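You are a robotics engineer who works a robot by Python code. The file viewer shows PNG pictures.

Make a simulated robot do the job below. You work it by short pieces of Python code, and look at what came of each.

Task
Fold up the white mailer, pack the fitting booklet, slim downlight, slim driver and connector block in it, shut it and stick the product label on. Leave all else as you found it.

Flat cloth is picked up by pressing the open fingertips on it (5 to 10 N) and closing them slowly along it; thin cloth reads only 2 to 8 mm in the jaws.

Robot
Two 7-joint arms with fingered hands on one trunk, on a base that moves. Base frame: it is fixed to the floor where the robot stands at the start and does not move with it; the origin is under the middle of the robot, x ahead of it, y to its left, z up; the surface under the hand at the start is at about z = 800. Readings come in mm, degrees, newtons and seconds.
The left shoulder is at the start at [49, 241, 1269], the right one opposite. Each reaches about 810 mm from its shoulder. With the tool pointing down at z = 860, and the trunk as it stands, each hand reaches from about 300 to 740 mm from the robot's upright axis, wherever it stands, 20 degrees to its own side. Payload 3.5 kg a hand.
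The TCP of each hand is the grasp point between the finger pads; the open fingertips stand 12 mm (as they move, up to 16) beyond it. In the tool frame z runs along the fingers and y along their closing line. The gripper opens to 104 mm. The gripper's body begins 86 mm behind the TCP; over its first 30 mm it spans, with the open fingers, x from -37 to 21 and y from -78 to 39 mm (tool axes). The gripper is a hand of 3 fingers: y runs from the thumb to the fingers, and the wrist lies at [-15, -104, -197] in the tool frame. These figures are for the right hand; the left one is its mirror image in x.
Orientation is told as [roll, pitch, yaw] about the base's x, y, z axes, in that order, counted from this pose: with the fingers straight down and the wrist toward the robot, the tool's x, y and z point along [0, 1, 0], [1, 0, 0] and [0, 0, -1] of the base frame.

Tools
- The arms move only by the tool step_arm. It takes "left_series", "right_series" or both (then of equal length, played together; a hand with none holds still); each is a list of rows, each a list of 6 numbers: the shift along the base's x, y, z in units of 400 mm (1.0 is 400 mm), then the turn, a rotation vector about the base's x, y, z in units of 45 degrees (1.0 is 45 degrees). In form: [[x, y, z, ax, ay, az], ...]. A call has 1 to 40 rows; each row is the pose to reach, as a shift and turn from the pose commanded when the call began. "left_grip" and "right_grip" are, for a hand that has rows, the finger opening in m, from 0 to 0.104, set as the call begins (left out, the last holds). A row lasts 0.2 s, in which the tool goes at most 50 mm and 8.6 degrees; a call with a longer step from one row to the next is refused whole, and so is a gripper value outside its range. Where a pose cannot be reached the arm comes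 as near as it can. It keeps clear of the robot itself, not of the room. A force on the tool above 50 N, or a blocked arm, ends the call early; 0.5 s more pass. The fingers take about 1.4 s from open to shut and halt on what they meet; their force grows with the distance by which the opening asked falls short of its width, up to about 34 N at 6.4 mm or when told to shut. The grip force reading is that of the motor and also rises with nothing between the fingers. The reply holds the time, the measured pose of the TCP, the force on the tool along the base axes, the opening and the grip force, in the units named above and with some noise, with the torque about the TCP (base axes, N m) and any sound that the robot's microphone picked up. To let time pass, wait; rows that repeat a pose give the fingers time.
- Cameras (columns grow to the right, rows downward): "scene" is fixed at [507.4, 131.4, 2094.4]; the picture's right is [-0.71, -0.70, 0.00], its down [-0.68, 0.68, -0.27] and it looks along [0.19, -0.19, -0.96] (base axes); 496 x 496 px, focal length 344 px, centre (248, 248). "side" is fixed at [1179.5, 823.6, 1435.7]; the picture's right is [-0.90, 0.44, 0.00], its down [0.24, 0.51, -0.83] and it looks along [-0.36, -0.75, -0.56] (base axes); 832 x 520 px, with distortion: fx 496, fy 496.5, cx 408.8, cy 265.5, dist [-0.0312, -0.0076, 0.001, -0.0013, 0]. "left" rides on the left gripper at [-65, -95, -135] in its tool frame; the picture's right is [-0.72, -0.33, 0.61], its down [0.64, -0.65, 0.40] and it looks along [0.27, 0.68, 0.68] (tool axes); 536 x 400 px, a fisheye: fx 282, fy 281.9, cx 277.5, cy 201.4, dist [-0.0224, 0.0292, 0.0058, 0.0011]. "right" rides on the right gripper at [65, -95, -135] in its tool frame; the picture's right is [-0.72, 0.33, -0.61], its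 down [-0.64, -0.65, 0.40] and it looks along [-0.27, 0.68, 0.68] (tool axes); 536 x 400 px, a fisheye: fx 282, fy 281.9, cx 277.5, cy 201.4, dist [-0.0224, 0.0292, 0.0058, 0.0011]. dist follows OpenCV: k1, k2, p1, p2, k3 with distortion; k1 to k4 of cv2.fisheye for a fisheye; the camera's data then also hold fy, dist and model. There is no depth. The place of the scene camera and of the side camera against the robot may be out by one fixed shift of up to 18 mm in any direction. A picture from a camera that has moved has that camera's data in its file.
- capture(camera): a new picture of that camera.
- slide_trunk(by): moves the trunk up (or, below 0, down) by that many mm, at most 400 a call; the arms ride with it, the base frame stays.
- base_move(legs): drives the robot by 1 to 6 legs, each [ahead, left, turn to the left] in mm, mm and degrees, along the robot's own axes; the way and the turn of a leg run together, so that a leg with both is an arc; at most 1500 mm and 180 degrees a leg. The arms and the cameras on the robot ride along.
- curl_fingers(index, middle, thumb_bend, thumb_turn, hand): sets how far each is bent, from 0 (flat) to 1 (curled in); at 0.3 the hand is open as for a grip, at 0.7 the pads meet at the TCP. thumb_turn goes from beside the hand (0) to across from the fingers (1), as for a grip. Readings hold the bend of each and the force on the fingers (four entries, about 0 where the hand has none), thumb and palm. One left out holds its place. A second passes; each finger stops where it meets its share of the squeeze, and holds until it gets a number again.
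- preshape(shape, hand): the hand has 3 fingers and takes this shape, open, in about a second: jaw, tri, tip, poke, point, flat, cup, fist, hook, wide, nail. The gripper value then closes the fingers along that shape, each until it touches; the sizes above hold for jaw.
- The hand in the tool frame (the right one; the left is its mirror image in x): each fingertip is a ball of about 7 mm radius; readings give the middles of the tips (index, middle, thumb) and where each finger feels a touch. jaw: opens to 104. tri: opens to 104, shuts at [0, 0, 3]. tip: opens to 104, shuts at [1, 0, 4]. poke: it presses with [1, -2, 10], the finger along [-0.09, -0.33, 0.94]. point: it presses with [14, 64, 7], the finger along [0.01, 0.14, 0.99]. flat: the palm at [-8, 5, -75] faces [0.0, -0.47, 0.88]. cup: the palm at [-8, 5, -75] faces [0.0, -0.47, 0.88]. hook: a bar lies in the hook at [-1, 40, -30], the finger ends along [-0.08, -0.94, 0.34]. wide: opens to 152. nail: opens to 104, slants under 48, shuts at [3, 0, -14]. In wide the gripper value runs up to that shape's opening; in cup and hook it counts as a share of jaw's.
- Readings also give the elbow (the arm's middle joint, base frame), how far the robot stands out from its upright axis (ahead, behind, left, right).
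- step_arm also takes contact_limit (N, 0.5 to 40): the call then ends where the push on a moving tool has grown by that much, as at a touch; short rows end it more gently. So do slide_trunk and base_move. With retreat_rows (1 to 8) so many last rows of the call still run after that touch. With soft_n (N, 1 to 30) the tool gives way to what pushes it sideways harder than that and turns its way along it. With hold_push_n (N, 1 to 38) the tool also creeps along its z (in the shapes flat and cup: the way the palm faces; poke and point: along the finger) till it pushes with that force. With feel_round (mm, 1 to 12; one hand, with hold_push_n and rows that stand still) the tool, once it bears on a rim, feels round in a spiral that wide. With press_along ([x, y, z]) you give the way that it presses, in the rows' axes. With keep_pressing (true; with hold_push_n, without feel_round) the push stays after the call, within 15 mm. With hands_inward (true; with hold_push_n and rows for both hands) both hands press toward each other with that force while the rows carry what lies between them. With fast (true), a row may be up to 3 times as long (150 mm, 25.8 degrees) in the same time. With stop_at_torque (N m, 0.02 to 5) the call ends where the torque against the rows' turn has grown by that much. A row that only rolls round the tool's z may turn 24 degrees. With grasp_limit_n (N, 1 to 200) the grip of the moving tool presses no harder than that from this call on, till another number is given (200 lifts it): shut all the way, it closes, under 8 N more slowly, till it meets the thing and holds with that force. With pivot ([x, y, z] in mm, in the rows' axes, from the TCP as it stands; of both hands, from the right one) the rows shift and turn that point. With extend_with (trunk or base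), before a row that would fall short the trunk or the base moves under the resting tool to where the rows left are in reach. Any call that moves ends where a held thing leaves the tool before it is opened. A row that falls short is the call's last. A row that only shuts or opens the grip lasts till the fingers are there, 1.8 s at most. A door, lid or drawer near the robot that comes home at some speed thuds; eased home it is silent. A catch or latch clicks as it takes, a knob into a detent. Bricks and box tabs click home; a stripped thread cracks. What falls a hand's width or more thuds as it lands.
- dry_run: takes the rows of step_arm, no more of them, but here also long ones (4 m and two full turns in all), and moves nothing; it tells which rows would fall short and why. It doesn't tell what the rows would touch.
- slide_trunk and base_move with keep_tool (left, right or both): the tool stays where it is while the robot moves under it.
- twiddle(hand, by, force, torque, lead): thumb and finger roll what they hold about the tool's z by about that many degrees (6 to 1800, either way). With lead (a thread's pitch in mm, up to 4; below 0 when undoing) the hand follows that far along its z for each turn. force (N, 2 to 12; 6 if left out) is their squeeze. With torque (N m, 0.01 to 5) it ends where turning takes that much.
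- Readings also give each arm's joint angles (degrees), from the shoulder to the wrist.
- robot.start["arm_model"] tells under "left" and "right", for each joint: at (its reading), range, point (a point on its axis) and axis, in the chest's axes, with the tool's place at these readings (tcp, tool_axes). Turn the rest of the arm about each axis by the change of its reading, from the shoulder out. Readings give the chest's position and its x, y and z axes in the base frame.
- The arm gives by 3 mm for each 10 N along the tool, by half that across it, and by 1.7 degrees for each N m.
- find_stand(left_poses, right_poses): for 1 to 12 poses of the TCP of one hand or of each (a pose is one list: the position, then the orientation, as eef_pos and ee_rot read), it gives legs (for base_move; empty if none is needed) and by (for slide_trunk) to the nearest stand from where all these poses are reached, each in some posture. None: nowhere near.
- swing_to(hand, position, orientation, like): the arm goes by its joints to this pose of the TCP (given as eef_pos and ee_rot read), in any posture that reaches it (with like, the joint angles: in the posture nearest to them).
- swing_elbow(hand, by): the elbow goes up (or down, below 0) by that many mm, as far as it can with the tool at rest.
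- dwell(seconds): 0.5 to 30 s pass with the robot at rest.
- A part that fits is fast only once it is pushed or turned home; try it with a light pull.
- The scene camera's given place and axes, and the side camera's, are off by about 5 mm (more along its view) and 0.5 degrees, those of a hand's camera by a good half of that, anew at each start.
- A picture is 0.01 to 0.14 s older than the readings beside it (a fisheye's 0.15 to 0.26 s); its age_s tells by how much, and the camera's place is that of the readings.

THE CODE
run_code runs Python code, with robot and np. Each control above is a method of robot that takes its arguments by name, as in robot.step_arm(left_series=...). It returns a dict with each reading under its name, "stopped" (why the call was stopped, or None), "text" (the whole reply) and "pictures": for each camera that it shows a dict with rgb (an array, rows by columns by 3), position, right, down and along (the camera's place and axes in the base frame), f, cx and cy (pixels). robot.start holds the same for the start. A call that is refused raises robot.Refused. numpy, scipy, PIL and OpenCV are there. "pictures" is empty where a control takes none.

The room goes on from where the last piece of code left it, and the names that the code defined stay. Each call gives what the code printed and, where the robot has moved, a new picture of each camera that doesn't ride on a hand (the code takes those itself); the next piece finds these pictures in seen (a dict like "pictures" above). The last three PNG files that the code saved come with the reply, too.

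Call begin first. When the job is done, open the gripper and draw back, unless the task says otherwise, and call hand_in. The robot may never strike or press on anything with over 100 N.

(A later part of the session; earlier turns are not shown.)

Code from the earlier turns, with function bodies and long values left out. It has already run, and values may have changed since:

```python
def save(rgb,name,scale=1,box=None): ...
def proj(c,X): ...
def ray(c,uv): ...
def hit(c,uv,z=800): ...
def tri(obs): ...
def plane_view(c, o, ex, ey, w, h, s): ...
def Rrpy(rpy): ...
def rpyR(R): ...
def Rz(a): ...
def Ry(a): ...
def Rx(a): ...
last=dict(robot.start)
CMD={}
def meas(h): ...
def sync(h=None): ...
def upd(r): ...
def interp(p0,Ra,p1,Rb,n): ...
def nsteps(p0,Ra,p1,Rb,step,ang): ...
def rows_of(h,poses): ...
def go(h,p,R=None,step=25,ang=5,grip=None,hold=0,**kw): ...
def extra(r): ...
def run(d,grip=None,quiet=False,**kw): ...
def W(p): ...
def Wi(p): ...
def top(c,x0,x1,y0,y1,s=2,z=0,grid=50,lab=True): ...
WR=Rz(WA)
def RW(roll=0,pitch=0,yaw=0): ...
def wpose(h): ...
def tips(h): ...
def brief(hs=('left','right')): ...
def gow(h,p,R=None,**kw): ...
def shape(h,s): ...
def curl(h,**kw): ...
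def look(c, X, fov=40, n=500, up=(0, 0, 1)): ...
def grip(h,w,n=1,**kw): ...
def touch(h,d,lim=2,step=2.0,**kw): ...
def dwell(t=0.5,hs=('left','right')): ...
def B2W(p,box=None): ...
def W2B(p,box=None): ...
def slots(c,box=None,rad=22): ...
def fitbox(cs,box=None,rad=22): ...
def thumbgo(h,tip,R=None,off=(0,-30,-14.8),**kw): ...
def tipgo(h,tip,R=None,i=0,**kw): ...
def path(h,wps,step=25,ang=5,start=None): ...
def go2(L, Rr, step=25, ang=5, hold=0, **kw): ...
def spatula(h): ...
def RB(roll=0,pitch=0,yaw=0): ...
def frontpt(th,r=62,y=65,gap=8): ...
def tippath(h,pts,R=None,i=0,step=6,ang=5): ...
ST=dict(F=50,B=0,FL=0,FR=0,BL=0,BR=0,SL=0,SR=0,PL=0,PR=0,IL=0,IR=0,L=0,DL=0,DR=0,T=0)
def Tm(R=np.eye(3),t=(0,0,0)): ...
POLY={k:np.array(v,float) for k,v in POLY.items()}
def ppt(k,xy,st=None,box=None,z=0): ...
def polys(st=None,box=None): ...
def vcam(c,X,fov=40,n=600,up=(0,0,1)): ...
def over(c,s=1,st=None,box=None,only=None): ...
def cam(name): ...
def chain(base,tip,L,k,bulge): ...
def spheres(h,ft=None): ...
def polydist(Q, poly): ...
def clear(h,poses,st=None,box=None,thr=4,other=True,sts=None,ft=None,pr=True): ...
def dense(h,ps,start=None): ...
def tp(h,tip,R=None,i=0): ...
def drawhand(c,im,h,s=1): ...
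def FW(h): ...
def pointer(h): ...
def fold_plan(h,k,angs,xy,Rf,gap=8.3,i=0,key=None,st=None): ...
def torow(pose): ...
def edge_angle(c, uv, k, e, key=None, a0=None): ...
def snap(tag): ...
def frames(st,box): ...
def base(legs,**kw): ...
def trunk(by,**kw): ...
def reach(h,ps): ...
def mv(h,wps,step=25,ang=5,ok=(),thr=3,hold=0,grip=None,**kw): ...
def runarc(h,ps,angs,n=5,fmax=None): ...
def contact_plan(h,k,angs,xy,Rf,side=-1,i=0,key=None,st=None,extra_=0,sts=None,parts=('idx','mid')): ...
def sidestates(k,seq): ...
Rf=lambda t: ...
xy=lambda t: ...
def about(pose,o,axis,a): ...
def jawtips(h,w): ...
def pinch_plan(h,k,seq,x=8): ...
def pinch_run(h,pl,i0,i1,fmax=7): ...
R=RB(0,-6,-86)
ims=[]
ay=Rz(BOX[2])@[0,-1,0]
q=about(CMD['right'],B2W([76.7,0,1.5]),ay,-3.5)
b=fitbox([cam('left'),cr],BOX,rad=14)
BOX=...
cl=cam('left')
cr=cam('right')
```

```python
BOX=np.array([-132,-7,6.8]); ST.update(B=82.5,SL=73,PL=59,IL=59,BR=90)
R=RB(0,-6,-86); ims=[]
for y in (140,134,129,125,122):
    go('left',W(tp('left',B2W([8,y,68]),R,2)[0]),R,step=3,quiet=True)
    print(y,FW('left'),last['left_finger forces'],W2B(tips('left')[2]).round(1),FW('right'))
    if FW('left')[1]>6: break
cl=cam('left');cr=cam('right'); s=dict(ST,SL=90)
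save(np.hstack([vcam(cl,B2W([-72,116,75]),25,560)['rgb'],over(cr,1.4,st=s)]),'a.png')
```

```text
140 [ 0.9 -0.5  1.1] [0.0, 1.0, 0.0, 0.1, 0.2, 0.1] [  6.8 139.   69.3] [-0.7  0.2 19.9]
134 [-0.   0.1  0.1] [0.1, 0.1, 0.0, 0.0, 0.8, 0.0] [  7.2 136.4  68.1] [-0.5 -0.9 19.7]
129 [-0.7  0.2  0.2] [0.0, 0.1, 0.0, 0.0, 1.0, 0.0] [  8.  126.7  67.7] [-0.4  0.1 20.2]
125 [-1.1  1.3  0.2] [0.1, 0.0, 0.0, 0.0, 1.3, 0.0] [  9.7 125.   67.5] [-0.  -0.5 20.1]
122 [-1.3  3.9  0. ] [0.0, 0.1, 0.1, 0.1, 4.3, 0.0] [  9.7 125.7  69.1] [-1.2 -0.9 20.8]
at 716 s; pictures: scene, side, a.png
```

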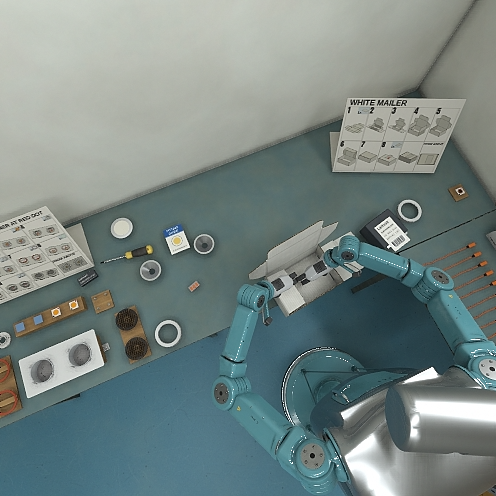

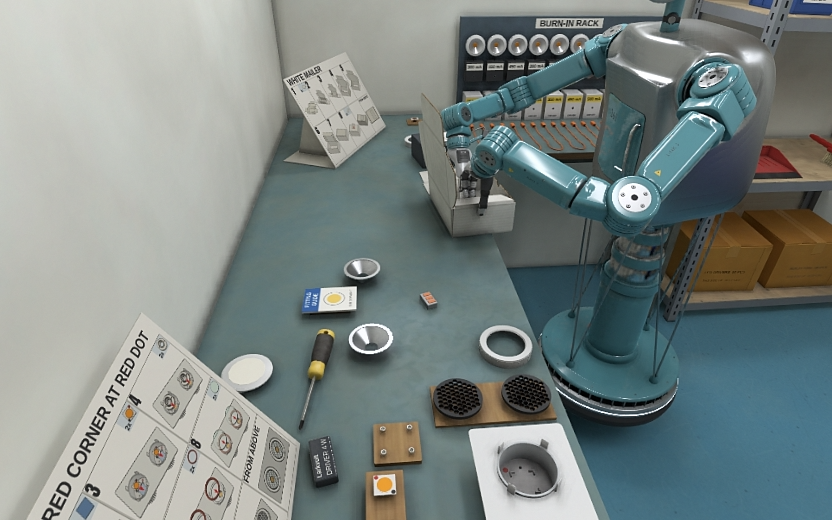

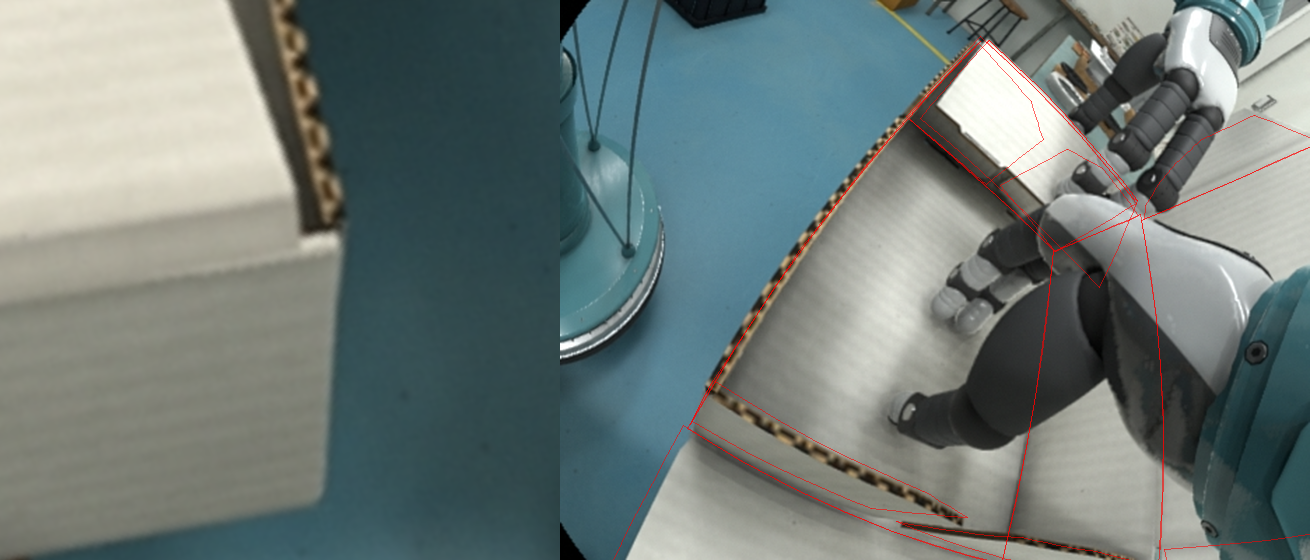

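```python
seq=[(90,116,58,-6),(90,124,58,-3),(90,132,58,0),(90,140,57,2),(90,147,56,4),(90,153,55,6),(90,159,54,8),(90,165,53,9),(90,171,52,10),(90,177,52,10)]
pl=[(p+WR@Rz(BOX[2])@[0,-3,0],R,w,s) for p,R,w,s in pinch_plan('left','L',seq)]
i=pinch_run('left',pl,0,8,fmax=9)
cr=cam('right'); s=pl[i][3]
save(np.hstack([over(vcam(cam('side'),[-130,60,80],20,600),st=s),over(vcam(cr,B2W([0,95,50]),50,600),st=s,only=['SL','IL','F','B','floor'])]),'a.png')
```

```text
90 116.0 w 43.0 [0.6, 0.0, 0.0, 0.0, 7.5, 0.0] [-1.   8.1  4.7] [-0.7 -0.5 21. ]
90 124.0 w 52.2 [0.0, 0.6, 0.1, 0.0, 0.7, 0.0] [-0.7  0.4 -0.3] [ 0.  -1.4 20.1]
90 132.0 w 43.1 [1.0, 0.0, 0.0, 0.0, 6.0, 0.0] [-1.1  4.7  3.2] [ 0.1 -0.9 19.6]
90 140.0 w 45.3 [0.2, 0.8, 0.0, 0.1, 0.9, 0.1] [0.  1.1 1.4] [-0.4 -0.4 20.7]
90 147.0 w 31.2 [1.4, 0.0, 0.0, 0.0, 10.2, 0.1] [-1.4  9.   4. ] [ 0.4 -1.8 20. ]
ABORT
at 722 s; pictures: scene, side, a.png
```

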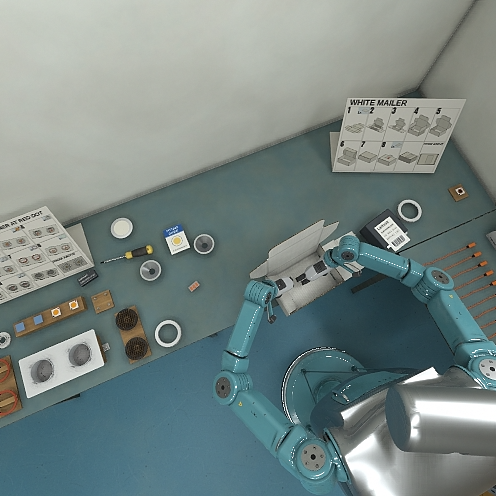

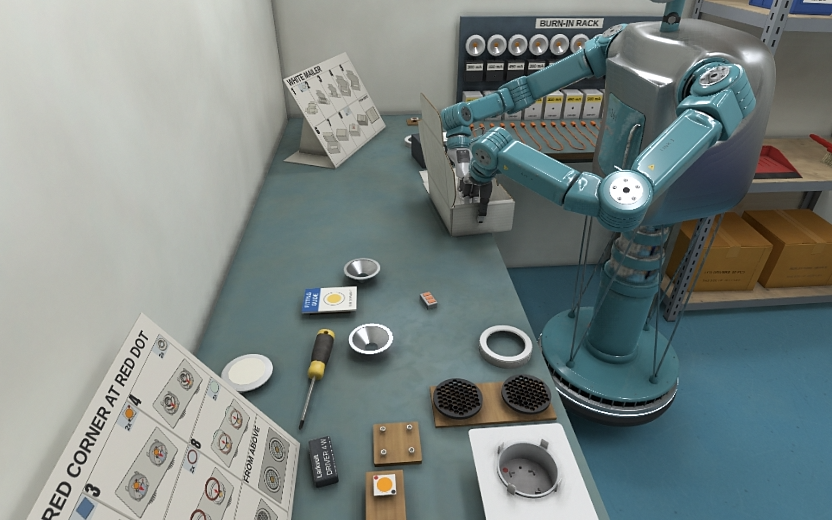

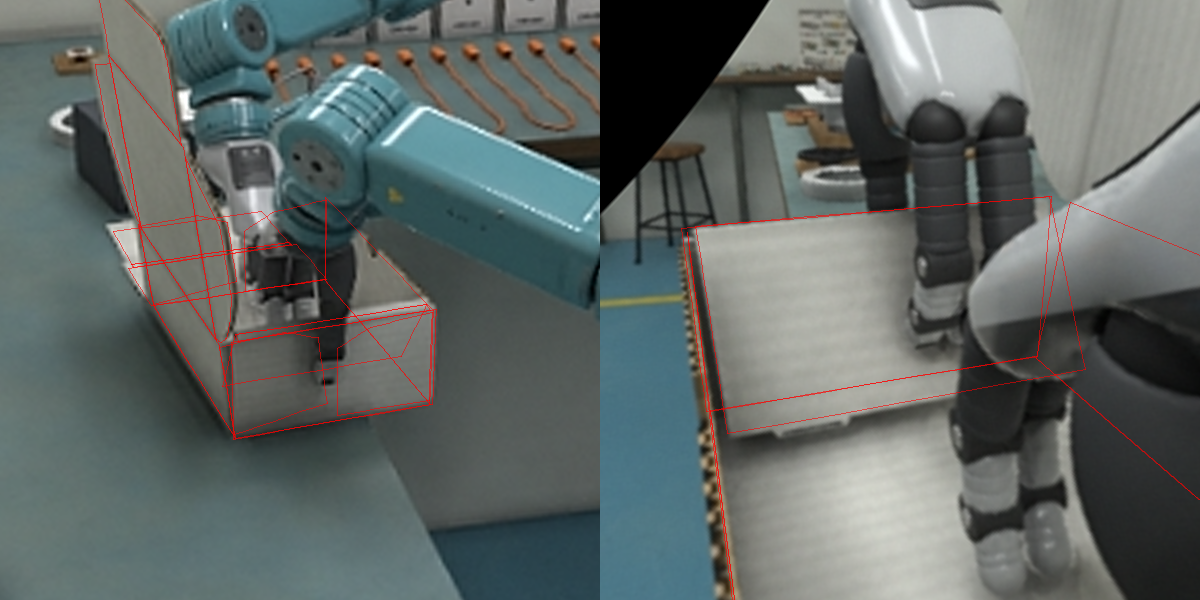

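```python
pl=[(p+WR@Rz(BOX[2])@[0,-1,0],R,w,s) for p,R,w,s in pinch_plan('left','L',seq)]
for i in (6,8):
    p,R,w,s=pl[i]; go('left',p,R,step=4,ang=3,grip=w,hold=1,quiet=True); print(s['IL']*2,last['left_grip_width'],last['left_finger forces'],FW('left'))
p,R,w,s=pl[9]; r=go('left',p+WR@[0,1.5,0],R,step=3,grip=0,hold=3,grasp_limit_n=18); print(r['text'][-200:])
cr=cam('right'); s=dict(ST,SL=90,PL=90,IL=90)
save(np.hstack([over(vcam(cam('side'),[-130,60,80],20,600),st=s),vcam(cr,B2W([0,95,40]),50,600)['rgb']]),'a.png')
```

```text
159.0 23.7 [1.2, 0.0, 0.0, 0.1, 4.5, 0.1] [-1.1  3.6  4.4]
171.0 17.1 [4.7, 1.2, 0.1, 0.1, 12.9, 0.0] [-2.4  6.3  5.2]
  left [-137.2, 104.5, 38.8] [0.2, 9.7, -79.2] F [-2.0, 2.6, 8.1] w 13.4 ff [7.5, 3.6, 0.1, 0.0, 13.6, 0.1] tips [[-141.0, 95.6, 34.9], [-124.0, 97.5, 35.1], [-138.1, 113.8, 39.3]]
eading: [32.0, 12.7, -21.5]
stands out: [586.0, 240.0, 442.0, 400.0]
chest position: [83.6, -8.8, 1170.4]
chest axes: [[0.9192, -0.3617, -0.1557], [0.3662, 0.9305, -0.0002], [0.1449, -0.0568, 0.9878]]
at 726 s; pictures: scene, side, a.png
```

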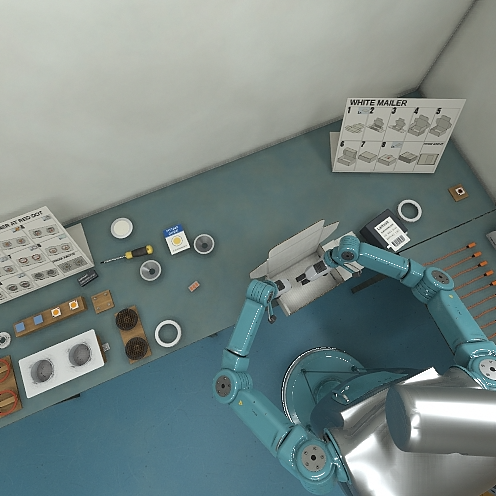

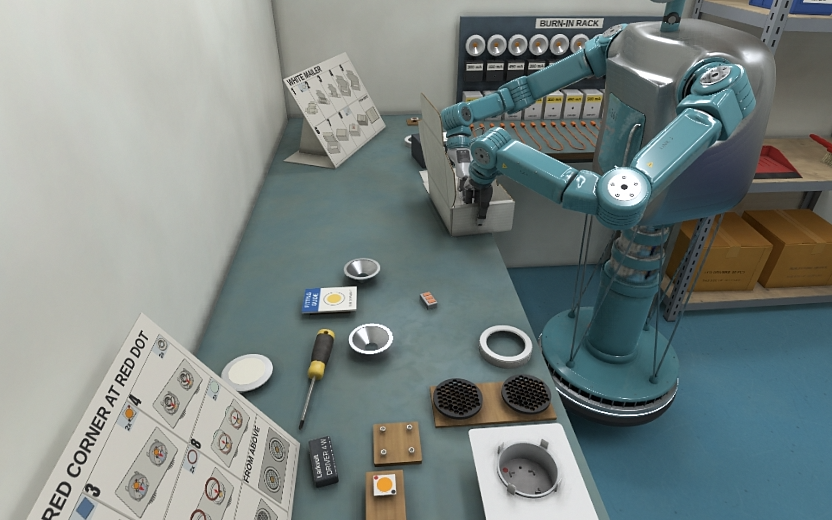

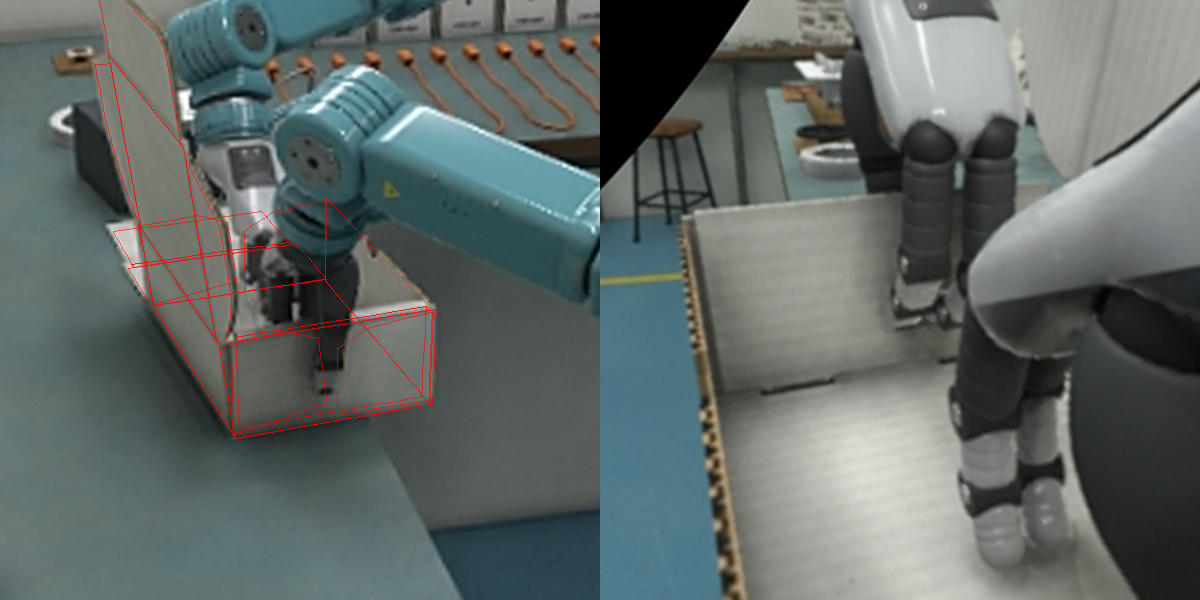

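```python
print([k for k in r.keys() if not k.startswith(('left','right'))])
gow('left',Wi(CMD['left'][0])+[0,1,2],step=2,quiet=True)
r=grip('left',0,3,grasp_limit_n=30); brief(['left'])
a0=vcam(cam('right'),B2W([-30,110,10]),22,600)['rgb']
r=grip('left',36,2); brief(['left'])
upd(robot.dwell(seconds=1))
cr=cam('right')
save(np.hstack([a0,vcam(cr,B2W([-30,110,10]),22,600)['rgb']]),'a.png')
```

```text
['stopped', 'text', 'time', 'trunk travel left (down, up)', 'robot x, y, heading', 'stands out', 'chest position', 'chest axes', 'pictures']
  left [-134.8, 104.6, 38.5] [0.2, 9.6, -79.1] F [2.7, -1.6, 2.7] w 9.5 ff [19.9, 8.1, 0.0, 0.0, 25.4, 0.0] tips [[-144.4, 95.4, 34.0], [-123.4, 96.9, 35.0], [-137.7, 113.4, 37.6]]
  left [-134.7, 104.9, 38.7] [0.2, 9.7, -79.1] F [0.1, -1.1, 0.2] w 37.1 ff [0.2, 1.1, 0.0, 0.0, 0.1, 0.1] tips [[-136.2, 79.1, 29.8], [-119.6, 82.7, 30.5], [-140.1, 130.7, 39.8]]
at 731 s; pictures: scene, side, a.png
```

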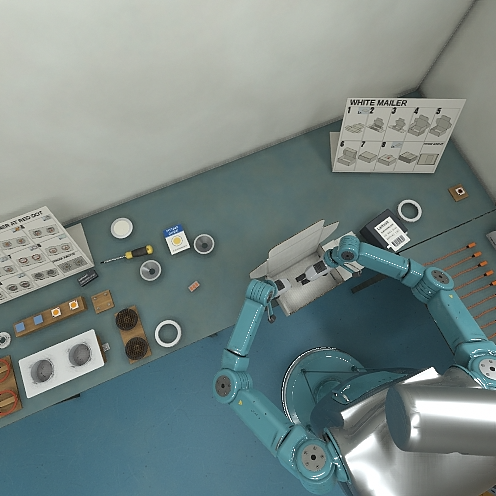

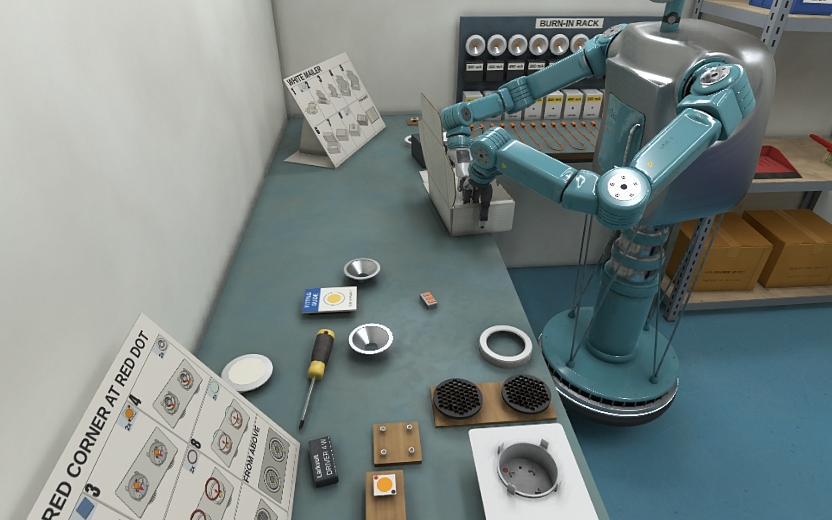

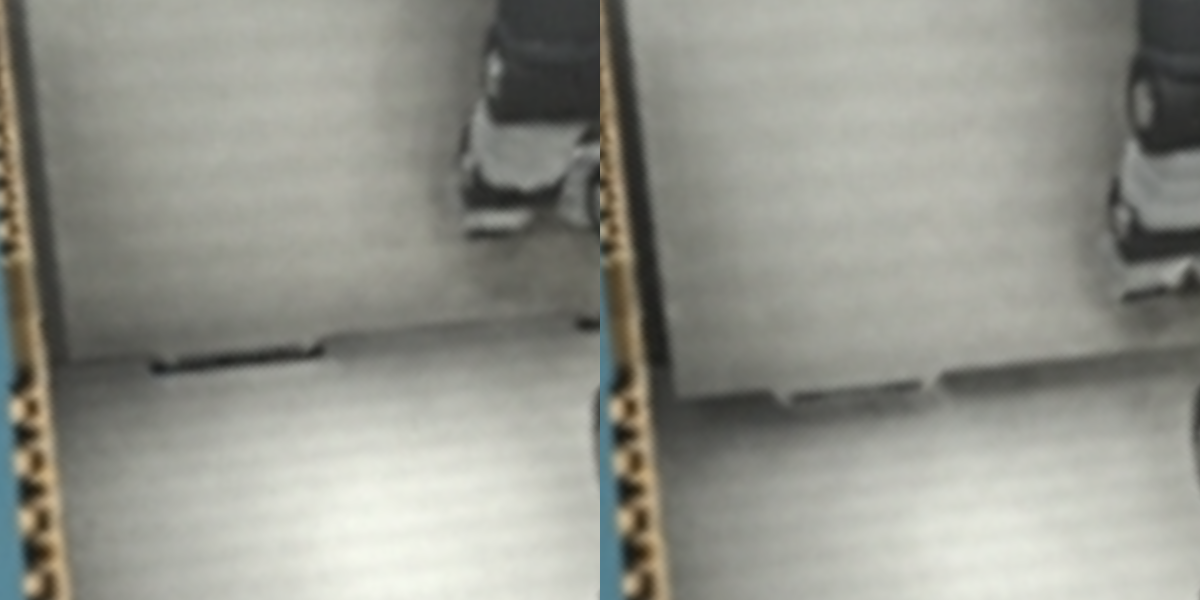

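```python
import inspect
print(BOX, ST)
brief(['left','right'])
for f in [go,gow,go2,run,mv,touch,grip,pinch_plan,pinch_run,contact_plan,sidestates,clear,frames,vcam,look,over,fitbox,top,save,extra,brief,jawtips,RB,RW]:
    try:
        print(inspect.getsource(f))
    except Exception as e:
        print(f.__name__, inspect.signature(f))
```

```text
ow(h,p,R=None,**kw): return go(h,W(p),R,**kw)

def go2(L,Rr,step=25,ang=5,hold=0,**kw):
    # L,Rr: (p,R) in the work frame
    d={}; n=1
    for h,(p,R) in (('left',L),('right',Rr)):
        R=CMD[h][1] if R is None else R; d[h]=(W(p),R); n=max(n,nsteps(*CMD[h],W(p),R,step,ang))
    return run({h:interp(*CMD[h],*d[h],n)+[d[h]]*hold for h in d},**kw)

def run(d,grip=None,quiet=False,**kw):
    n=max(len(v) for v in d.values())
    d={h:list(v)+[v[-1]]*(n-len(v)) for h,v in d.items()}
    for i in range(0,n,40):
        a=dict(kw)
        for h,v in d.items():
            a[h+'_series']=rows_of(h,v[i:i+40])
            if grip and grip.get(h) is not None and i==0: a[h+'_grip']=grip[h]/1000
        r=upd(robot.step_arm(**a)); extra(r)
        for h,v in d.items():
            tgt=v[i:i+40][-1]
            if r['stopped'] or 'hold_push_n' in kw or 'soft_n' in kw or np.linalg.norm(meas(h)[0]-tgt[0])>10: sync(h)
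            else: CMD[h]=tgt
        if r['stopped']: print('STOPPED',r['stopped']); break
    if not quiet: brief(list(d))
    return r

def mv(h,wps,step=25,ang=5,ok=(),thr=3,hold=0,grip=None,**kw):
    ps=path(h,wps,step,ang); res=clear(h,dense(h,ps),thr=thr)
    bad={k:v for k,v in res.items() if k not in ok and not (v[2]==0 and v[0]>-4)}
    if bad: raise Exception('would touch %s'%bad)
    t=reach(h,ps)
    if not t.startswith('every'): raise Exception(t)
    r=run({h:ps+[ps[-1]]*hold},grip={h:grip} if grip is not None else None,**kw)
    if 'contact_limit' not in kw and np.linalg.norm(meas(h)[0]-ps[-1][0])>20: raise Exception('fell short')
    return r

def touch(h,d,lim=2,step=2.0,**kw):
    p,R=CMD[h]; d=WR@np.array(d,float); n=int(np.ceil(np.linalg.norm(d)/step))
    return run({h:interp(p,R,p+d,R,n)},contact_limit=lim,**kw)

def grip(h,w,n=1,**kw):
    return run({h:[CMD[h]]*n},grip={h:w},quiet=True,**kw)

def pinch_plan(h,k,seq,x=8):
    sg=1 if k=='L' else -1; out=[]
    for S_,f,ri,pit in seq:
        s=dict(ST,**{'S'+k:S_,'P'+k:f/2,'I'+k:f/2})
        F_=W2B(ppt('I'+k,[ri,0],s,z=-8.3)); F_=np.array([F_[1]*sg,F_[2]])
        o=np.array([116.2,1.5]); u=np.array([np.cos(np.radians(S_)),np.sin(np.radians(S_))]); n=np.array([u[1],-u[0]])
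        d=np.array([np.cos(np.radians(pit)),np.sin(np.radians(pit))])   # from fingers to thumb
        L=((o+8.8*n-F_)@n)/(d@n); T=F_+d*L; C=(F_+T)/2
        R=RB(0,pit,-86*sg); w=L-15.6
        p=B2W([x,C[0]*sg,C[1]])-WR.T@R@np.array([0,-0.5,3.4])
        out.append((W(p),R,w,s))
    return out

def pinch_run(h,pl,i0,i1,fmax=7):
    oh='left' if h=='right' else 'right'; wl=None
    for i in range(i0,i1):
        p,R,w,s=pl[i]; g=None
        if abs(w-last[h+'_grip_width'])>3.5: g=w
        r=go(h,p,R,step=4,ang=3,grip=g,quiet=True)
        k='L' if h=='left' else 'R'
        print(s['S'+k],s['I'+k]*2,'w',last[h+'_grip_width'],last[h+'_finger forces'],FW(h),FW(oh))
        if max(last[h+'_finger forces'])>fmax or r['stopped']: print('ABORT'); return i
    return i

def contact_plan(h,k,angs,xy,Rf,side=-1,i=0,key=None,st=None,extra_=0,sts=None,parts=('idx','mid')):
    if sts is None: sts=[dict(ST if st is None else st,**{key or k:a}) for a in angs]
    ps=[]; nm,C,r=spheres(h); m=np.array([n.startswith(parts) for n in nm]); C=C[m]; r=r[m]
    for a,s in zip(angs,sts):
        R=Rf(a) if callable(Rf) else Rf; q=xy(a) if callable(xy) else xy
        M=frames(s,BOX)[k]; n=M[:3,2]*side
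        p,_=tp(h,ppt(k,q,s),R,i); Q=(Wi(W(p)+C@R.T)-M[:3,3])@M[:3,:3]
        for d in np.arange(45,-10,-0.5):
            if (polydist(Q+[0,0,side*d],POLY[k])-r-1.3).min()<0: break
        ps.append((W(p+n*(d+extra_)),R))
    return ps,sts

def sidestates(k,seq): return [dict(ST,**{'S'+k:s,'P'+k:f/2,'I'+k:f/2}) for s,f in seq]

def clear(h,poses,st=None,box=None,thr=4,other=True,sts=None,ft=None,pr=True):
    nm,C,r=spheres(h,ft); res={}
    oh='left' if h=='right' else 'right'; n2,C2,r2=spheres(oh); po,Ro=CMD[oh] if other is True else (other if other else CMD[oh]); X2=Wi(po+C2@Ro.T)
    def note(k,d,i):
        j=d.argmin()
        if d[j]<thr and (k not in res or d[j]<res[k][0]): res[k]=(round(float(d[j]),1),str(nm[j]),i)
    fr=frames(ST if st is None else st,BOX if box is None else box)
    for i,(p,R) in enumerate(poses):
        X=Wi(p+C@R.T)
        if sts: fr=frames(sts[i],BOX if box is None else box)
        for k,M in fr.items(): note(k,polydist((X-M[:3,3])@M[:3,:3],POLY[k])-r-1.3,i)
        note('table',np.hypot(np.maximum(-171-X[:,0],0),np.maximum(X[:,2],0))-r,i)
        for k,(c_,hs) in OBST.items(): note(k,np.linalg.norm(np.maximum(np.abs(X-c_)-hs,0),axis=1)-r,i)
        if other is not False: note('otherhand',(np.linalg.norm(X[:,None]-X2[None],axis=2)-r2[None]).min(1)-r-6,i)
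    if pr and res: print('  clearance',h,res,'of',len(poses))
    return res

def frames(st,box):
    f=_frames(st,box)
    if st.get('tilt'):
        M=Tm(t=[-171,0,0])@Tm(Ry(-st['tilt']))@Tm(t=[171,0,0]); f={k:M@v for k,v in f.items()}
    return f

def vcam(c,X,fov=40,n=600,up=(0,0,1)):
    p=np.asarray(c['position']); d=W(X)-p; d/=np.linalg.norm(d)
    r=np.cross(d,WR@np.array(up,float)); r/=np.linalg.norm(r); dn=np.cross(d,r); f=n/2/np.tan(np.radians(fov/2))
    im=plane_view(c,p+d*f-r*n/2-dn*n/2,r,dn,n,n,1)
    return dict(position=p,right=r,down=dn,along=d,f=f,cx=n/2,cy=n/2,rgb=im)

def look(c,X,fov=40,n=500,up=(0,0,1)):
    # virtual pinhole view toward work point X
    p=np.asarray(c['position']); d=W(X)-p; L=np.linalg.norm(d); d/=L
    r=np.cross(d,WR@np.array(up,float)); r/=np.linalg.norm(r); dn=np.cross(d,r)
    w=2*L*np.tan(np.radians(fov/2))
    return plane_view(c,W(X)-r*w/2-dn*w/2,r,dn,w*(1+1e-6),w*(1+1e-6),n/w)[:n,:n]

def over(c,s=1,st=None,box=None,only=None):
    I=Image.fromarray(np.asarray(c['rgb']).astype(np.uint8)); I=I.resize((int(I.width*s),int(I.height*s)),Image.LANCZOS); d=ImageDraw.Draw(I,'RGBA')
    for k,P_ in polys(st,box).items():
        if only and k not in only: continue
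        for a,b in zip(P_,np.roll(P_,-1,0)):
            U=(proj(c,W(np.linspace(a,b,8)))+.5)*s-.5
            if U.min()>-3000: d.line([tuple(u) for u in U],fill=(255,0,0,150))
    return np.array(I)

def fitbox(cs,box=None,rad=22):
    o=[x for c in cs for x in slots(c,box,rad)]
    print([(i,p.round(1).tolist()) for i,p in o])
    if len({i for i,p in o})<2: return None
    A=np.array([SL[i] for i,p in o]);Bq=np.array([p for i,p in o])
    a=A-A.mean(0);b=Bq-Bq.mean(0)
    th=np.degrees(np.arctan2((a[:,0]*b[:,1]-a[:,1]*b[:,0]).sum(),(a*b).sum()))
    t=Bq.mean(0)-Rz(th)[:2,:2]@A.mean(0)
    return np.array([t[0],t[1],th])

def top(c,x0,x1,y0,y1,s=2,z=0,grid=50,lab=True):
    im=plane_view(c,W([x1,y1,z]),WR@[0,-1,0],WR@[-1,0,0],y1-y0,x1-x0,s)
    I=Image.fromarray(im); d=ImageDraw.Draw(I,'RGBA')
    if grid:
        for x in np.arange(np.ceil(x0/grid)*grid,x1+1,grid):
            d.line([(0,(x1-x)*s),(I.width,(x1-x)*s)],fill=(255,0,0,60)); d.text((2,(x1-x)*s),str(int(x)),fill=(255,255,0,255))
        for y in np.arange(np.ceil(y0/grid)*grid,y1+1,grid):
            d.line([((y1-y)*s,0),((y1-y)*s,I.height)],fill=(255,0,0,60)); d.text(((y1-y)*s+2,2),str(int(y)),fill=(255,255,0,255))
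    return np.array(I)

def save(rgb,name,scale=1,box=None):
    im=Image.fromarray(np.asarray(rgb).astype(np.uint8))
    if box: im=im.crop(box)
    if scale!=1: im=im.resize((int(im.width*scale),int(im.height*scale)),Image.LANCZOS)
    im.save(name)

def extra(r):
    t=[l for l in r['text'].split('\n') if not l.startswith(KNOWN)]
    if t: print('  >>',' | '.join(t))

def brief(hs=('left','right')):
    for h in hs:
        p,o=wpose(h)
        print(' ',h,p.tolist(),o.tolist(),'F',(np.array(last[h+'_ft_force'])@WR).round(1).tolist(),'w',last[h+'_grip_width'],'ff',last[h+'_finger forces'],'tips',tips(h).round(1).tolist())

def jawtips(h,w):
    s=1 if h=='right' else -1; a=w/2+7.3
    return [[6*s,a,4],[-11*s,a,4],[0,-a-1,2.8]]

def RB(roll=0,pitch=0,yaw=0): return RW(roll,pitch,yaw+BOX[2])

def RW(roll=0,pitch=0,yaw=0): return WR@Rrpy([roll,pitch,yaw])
at 731 s; pictures: none, as the robot has not moved
```

```python
print(BOX, ST)
brief(['left','right'])
cs=cam('side'); cl=cam('left'); cr=cam('right'); cc=cam('scene')
save(cs['rgb'],'a.png',1.5); save(cl['rgb'],'b.png',2); save(cr['rgb'],'c.png',2)
```

```text
[-132.    -7.     6.8] {'F': 90, 'B': 82.5, 'FL': 90, 'FR': 92, 'BL': 93, 'BR': 90, 'SL': 73, 'SR': 0, 'PL': 59, 'PR': 0, 'IL': 59, 'IR': 0, 'L': 0, 'DL': 0, 'DR': 0, 'T': 0, 'tilt': 0}
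  left [-134.7, 104.9, 38.8] [0.2, 9.7, -79.0] F [0.1, -0.5, -0.5] w 37.3 ff [0.1, 0.7, 0.0, 0.0, 0.1, 0.0] tips [[-136.7, 80.4, 30.9], [-120.1, 81.8, 31.0], [-140.1, 130.7, 39.9]]
  right [-128.0, -46.0, 15.0] [-0.4, -0.3, 91.6] F [0.6, 0.4, 20.8] w 50.8 ff [6.7, 2.8, 0.1, 0.0, 11.2, 0.0] tips [[-135.2, -13.9, 11.1], [-118.5, -11.9, 11.0], [-127.5, -77.5, 12.0]]
at 731 s; pictures: a.png, b.png, c.png
```

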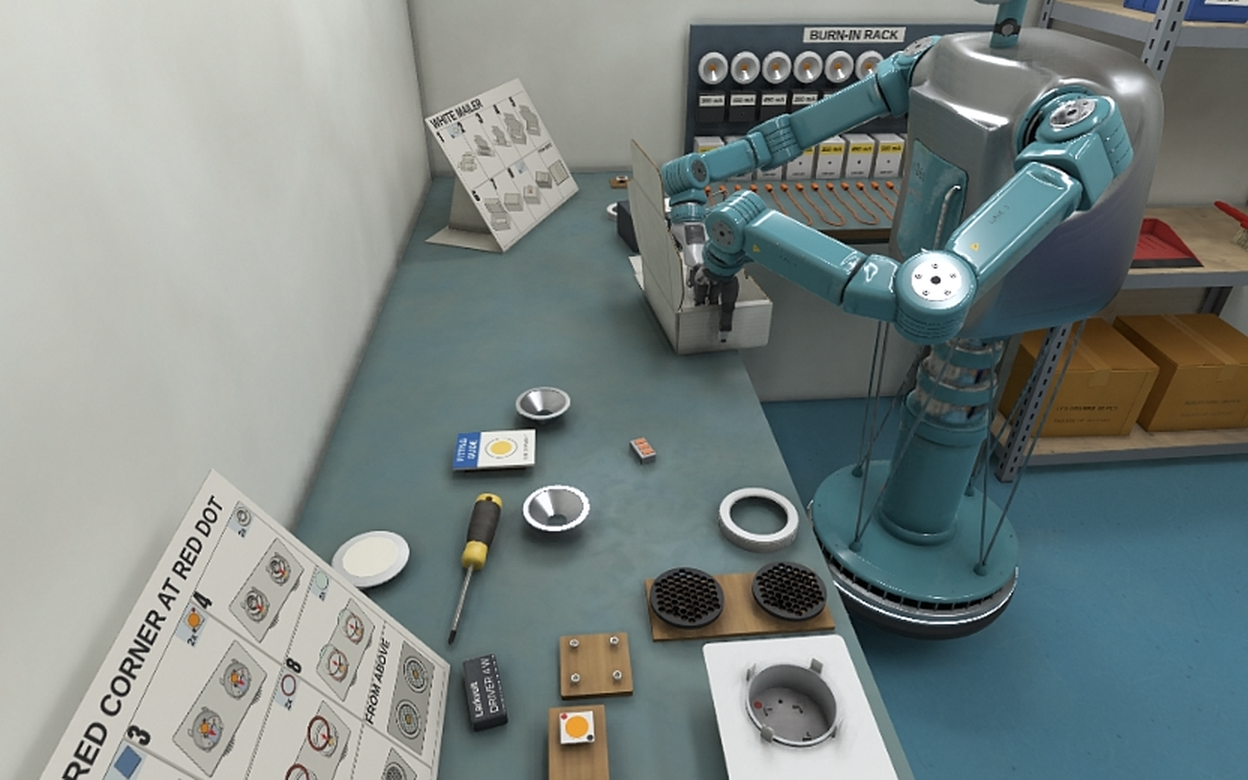

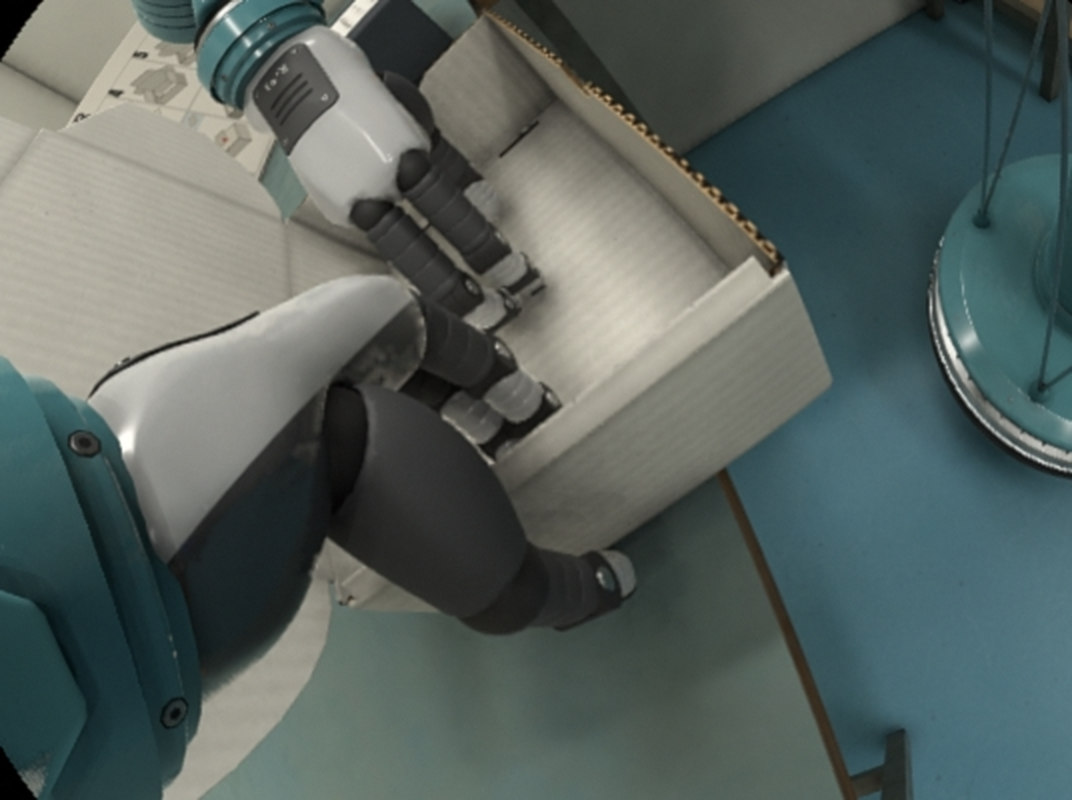

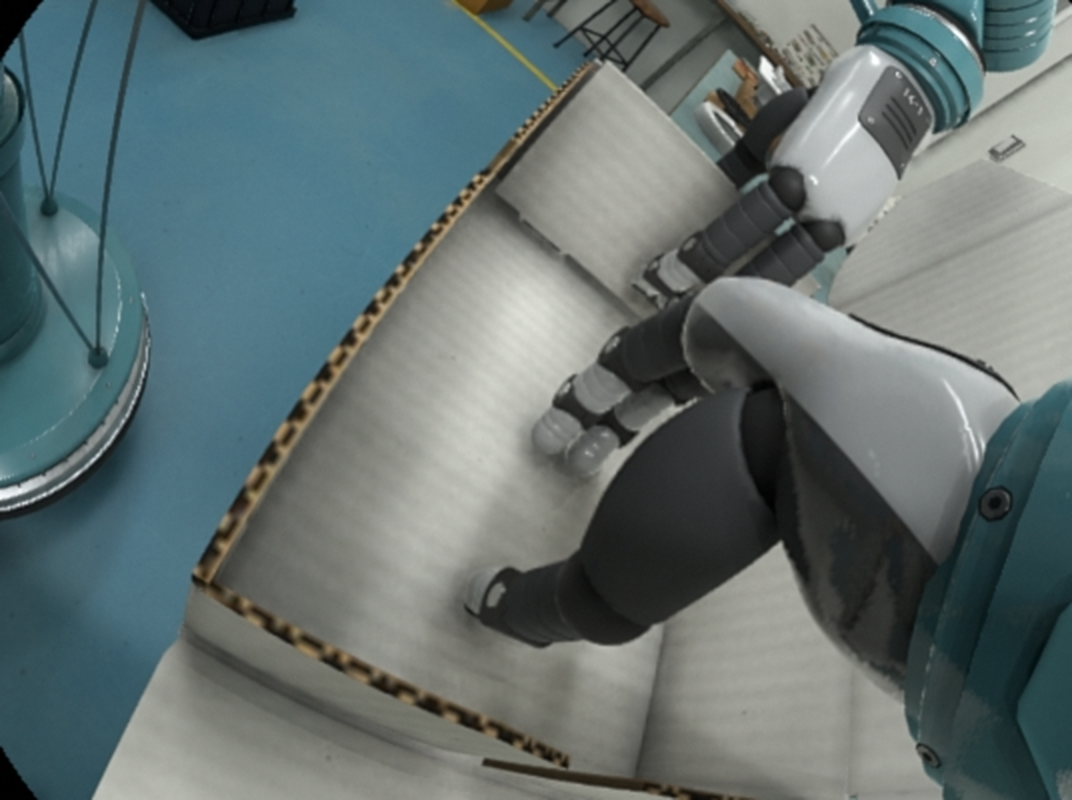

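```python
ST.update(SL=90,PL=84,IL=84)
v1=vcam(cr,B2W([-40,108,10]),22,800); v2=vcam(cs,B2W([0,116,45]),14,800); v3=vcam(cl,B2W([-50,113,78]),35,800)
save(v1['rgb'],'a.png'); save(np.hstack([v2['rgb'],over(v2,only=['SL','B','F','PL','BL','FL'])]),'b.png'); save(v3['rgb'],'c.png')
print({k:np.round(v,1).tolist() for k,v in POLY.items()})
```

```text
{'floor': [[-76.7, -116.2], [76.7, -116.2], [76.7, 116.2], [-76.7, 116.2]], 'F': [[0.0, -114.5], [78.0, -114.5], [78.0, 114.5], [0.0, 114.5]], 'B': [[0.0, -114.0], [77.5, -114.0], [77.5, 114.0], [0.0, 114.0]], 'FL': [[0.0, 2.0], [74.0, 3.0], [74.0, 59.0], [49.0, 72.0], [0.0, 76.0]], 'FR': [[0.0, -2.0], [74.0, -3.0], [74.0, -59.0], [49.0, -72.0], [0.0, -76.0]], 'BL': [[0.0, -2.0], [74.0, -3.0], [74.0, -59.0], [49.0, -72.0], [0.0, -76.0]], 'BR': [[0.0, 2.0], [74.0, 3.0], [74.0, 59.0], [49.0, 72.0], [0.0, 76.0]], 'L': [[0.0, -106.0], [150.0, -106.0], [150.0, 106.0], [0.0, 106.0]], 'T': [[0.0, -102.0], [58.0, -102.0], [69.0, -97.0], [74.0, -86.0], [74.0, 86.0], [69.0, 97.0], [58.0, 102.0], [0.0, 102.0]], 'DL': [[0.0, -2.0], [15.0, -6.0], [35.0, -20.0], [52.0, -40.0], [69.0, -68.0], [69.0, -120.0], [0.0, -143.0]], 'DR': [[0.0, 2.0], [15.0, 6.0], [35.0, 20.0], [52.0, 40.0], [69.0, 68.0], [69.0, 120.0], [0.0, 143.0]], 'SL': [[0.0, -78.5], [79.5, -78.5], [79.5, 78.5], [0.0, 78.5]], 'PL': [[0.0, -73.5], [6.5, -73.5], [6.5, 73.5], [0.0, 73.5]], 'IL': [[0.0, -73.5], [75.5, -72.0], [75.5, 72.0], [0.0, 73.5]], 'SR': [[0.0, -78.5], [79.5, -78.5], [79.5, 78.5], [0.0, 78.5]], 'PR': [[0.0, -73.5], [6.5, -73.5], [6.5, 73.5], [0.0, 73.5]], 'IR': [[0.0, -73.5], [75.5, -72.0], [75.5, 72.0], [0.0, 73.5]]}
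at 731 s; pictures: a.png, b.png, c.png
```

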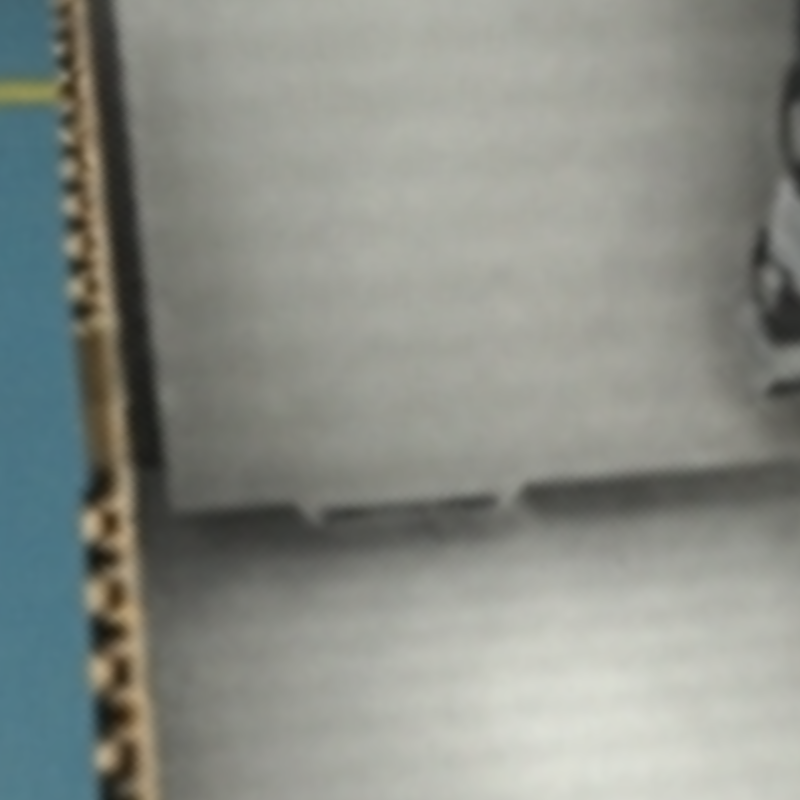

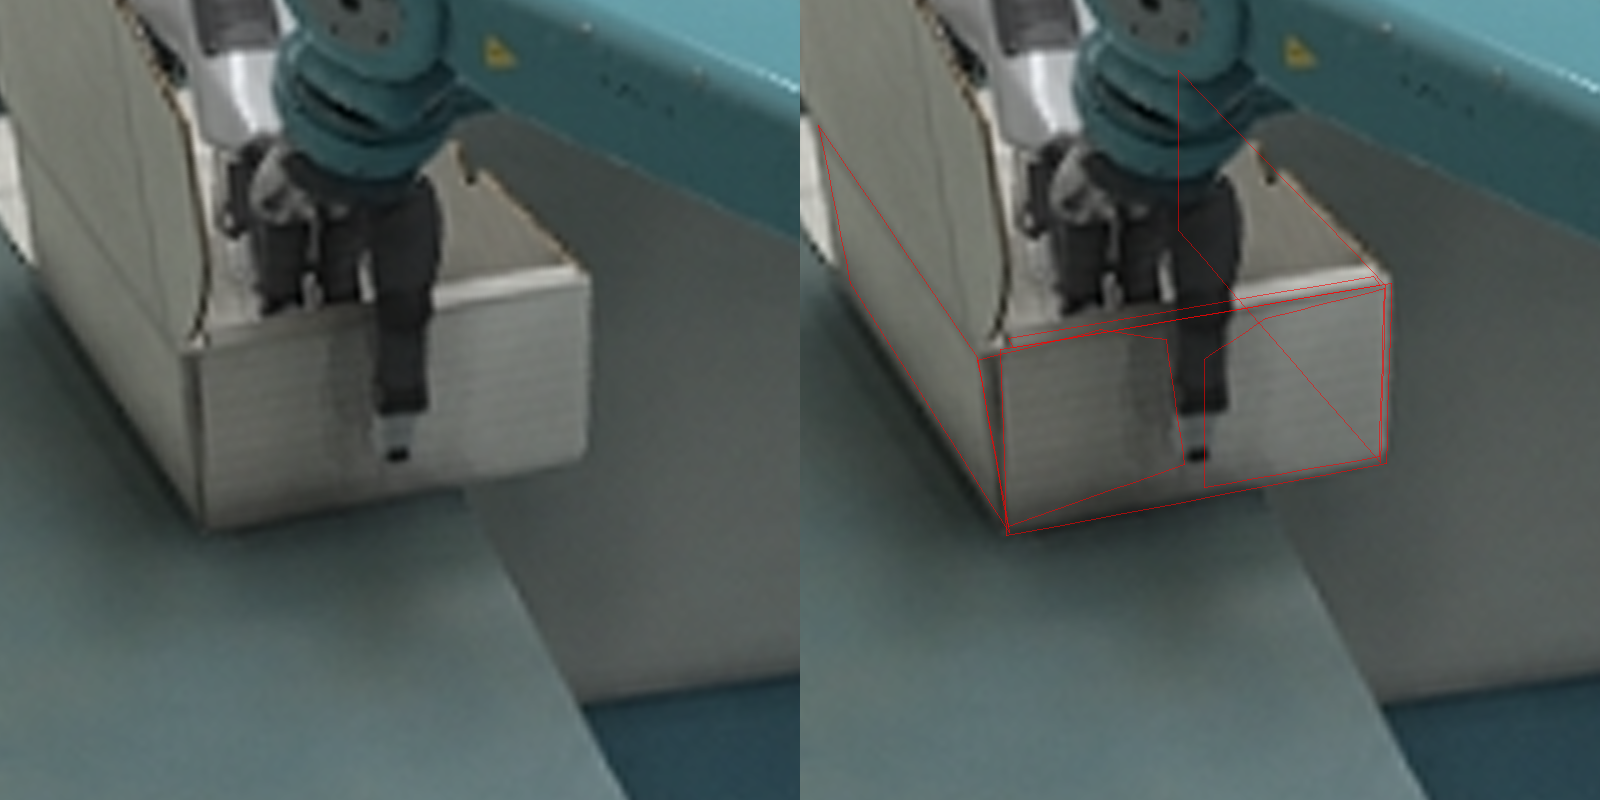

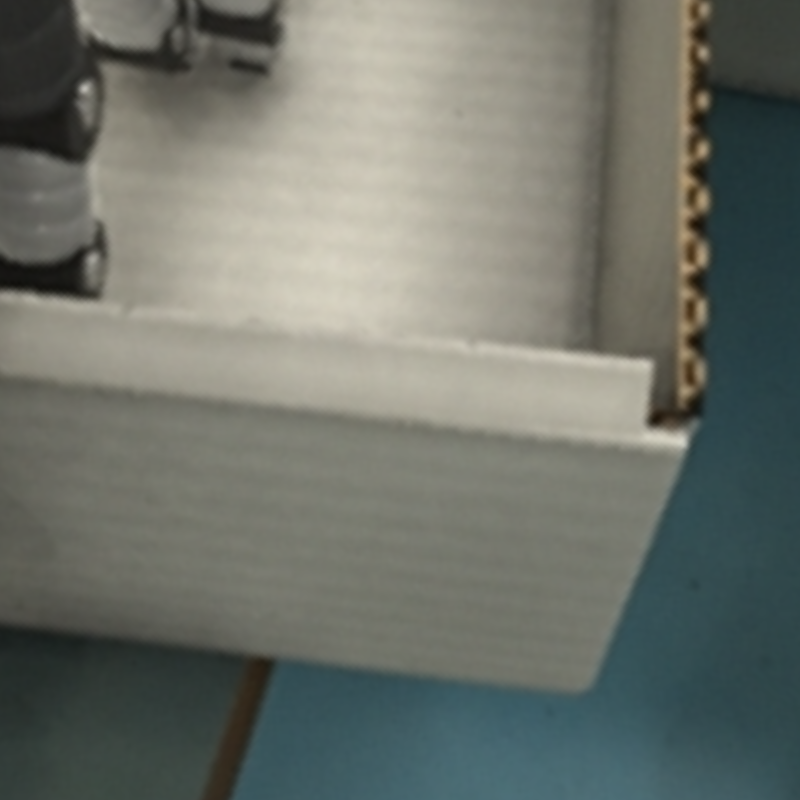

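```python
for w in (26,16,8,0):
    r=grip('left',w,2); print(w,last['left_grip_width'],last['left_finger forces'],FW('left'),FW('right'))
print(W2B(wpose('left')[0]), [W2B(t).round(1) for t in tips('left')])
c0=cam('right'); v0=vcam(c0,B2W([-40,108,10]),22,600)
for i in range(5):
    p,R=CMD['left']; r=go('left',p+[0,0,-1.2],R,hold=1,quiet=True)
    print(i,wpose('left')[0],last['left_grip_width'],last['left_finger forces'],FW('left'),FW('right'))
    if FW('left')[2]>14 or 'click' in r['text']: break
c1=cam('right'); v1=vcam(c1,B2W([-40,108,10]),22,600)
save(np.hstack([v0['rgb'],v1['rgb']]),'a.png')
```

```text
26 20.3 [1.3, 0.1, 0.1, 0.1, 0.0, 0.0] [-0.3 -1.5  1.3] [-1.3 -0.1 20.2]
16 13.6 [1.7, 0.0, 0.0, 0.0, 1.6, 0.1] [ 0.3 -0.4  0.7] [-0.2 -0.2 19.9]
8 8.9 [8.7, 3.0, 0.0, 0.0, 13.0, 0.1] [0.8 1.2 0.1] [-0.9 -1.4 19.3]
0 6.6 [17.1, 7.3, 0.1, 0.0, 25.5, 0.0] [-0.4  1.  -0.8] [-0.5 -0.2 20.5]
[ 10.95374299 111.28587293  39.4       ] [array([  5.6, 102.8,  35.1]), array([ 22.2, 102. ,  34.6]), array([ 10.6, 120.8,  39. ])]
0 [-135.6  104.7   40.4] 6.5 [18.1, 7.9, 0.1, 0.1, 25.7, 0.0] [1.8 0.6 3.4] [ 0.   0.2 21.2]
1 [-135.6  104.7   40.3] 6.6 [18.2, 7.9, 0.0, 0.0, 26.0, 0.0] [0.2 0.3 6.1] [ 0.3  0.1 20.4]
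2 [-135.6  104.6   40.1] 6.6 [18.3, 8.1, 0.0, 0.1, 26.4, 0.1] [ 0.4 -0.1  7.5] [ 0.4  0.7 20.8]
3 [-135.6  104.5   39.9] 6.6 [18.8, 8.1, 0.0, 0.0, 27.5, 0.1] [ 0.1  0.9 11.7] [-0.6  0.4 20.2]
4 [-135.5  104.9   38.8] 6.6 [19.0, 8.4, 0.0, 0.0, 27.9, 0.0] [-1.4  0.1 13.8] [ 0.9  0.5 20.4]
at 738 s; pictures: scene, side, a.png
```

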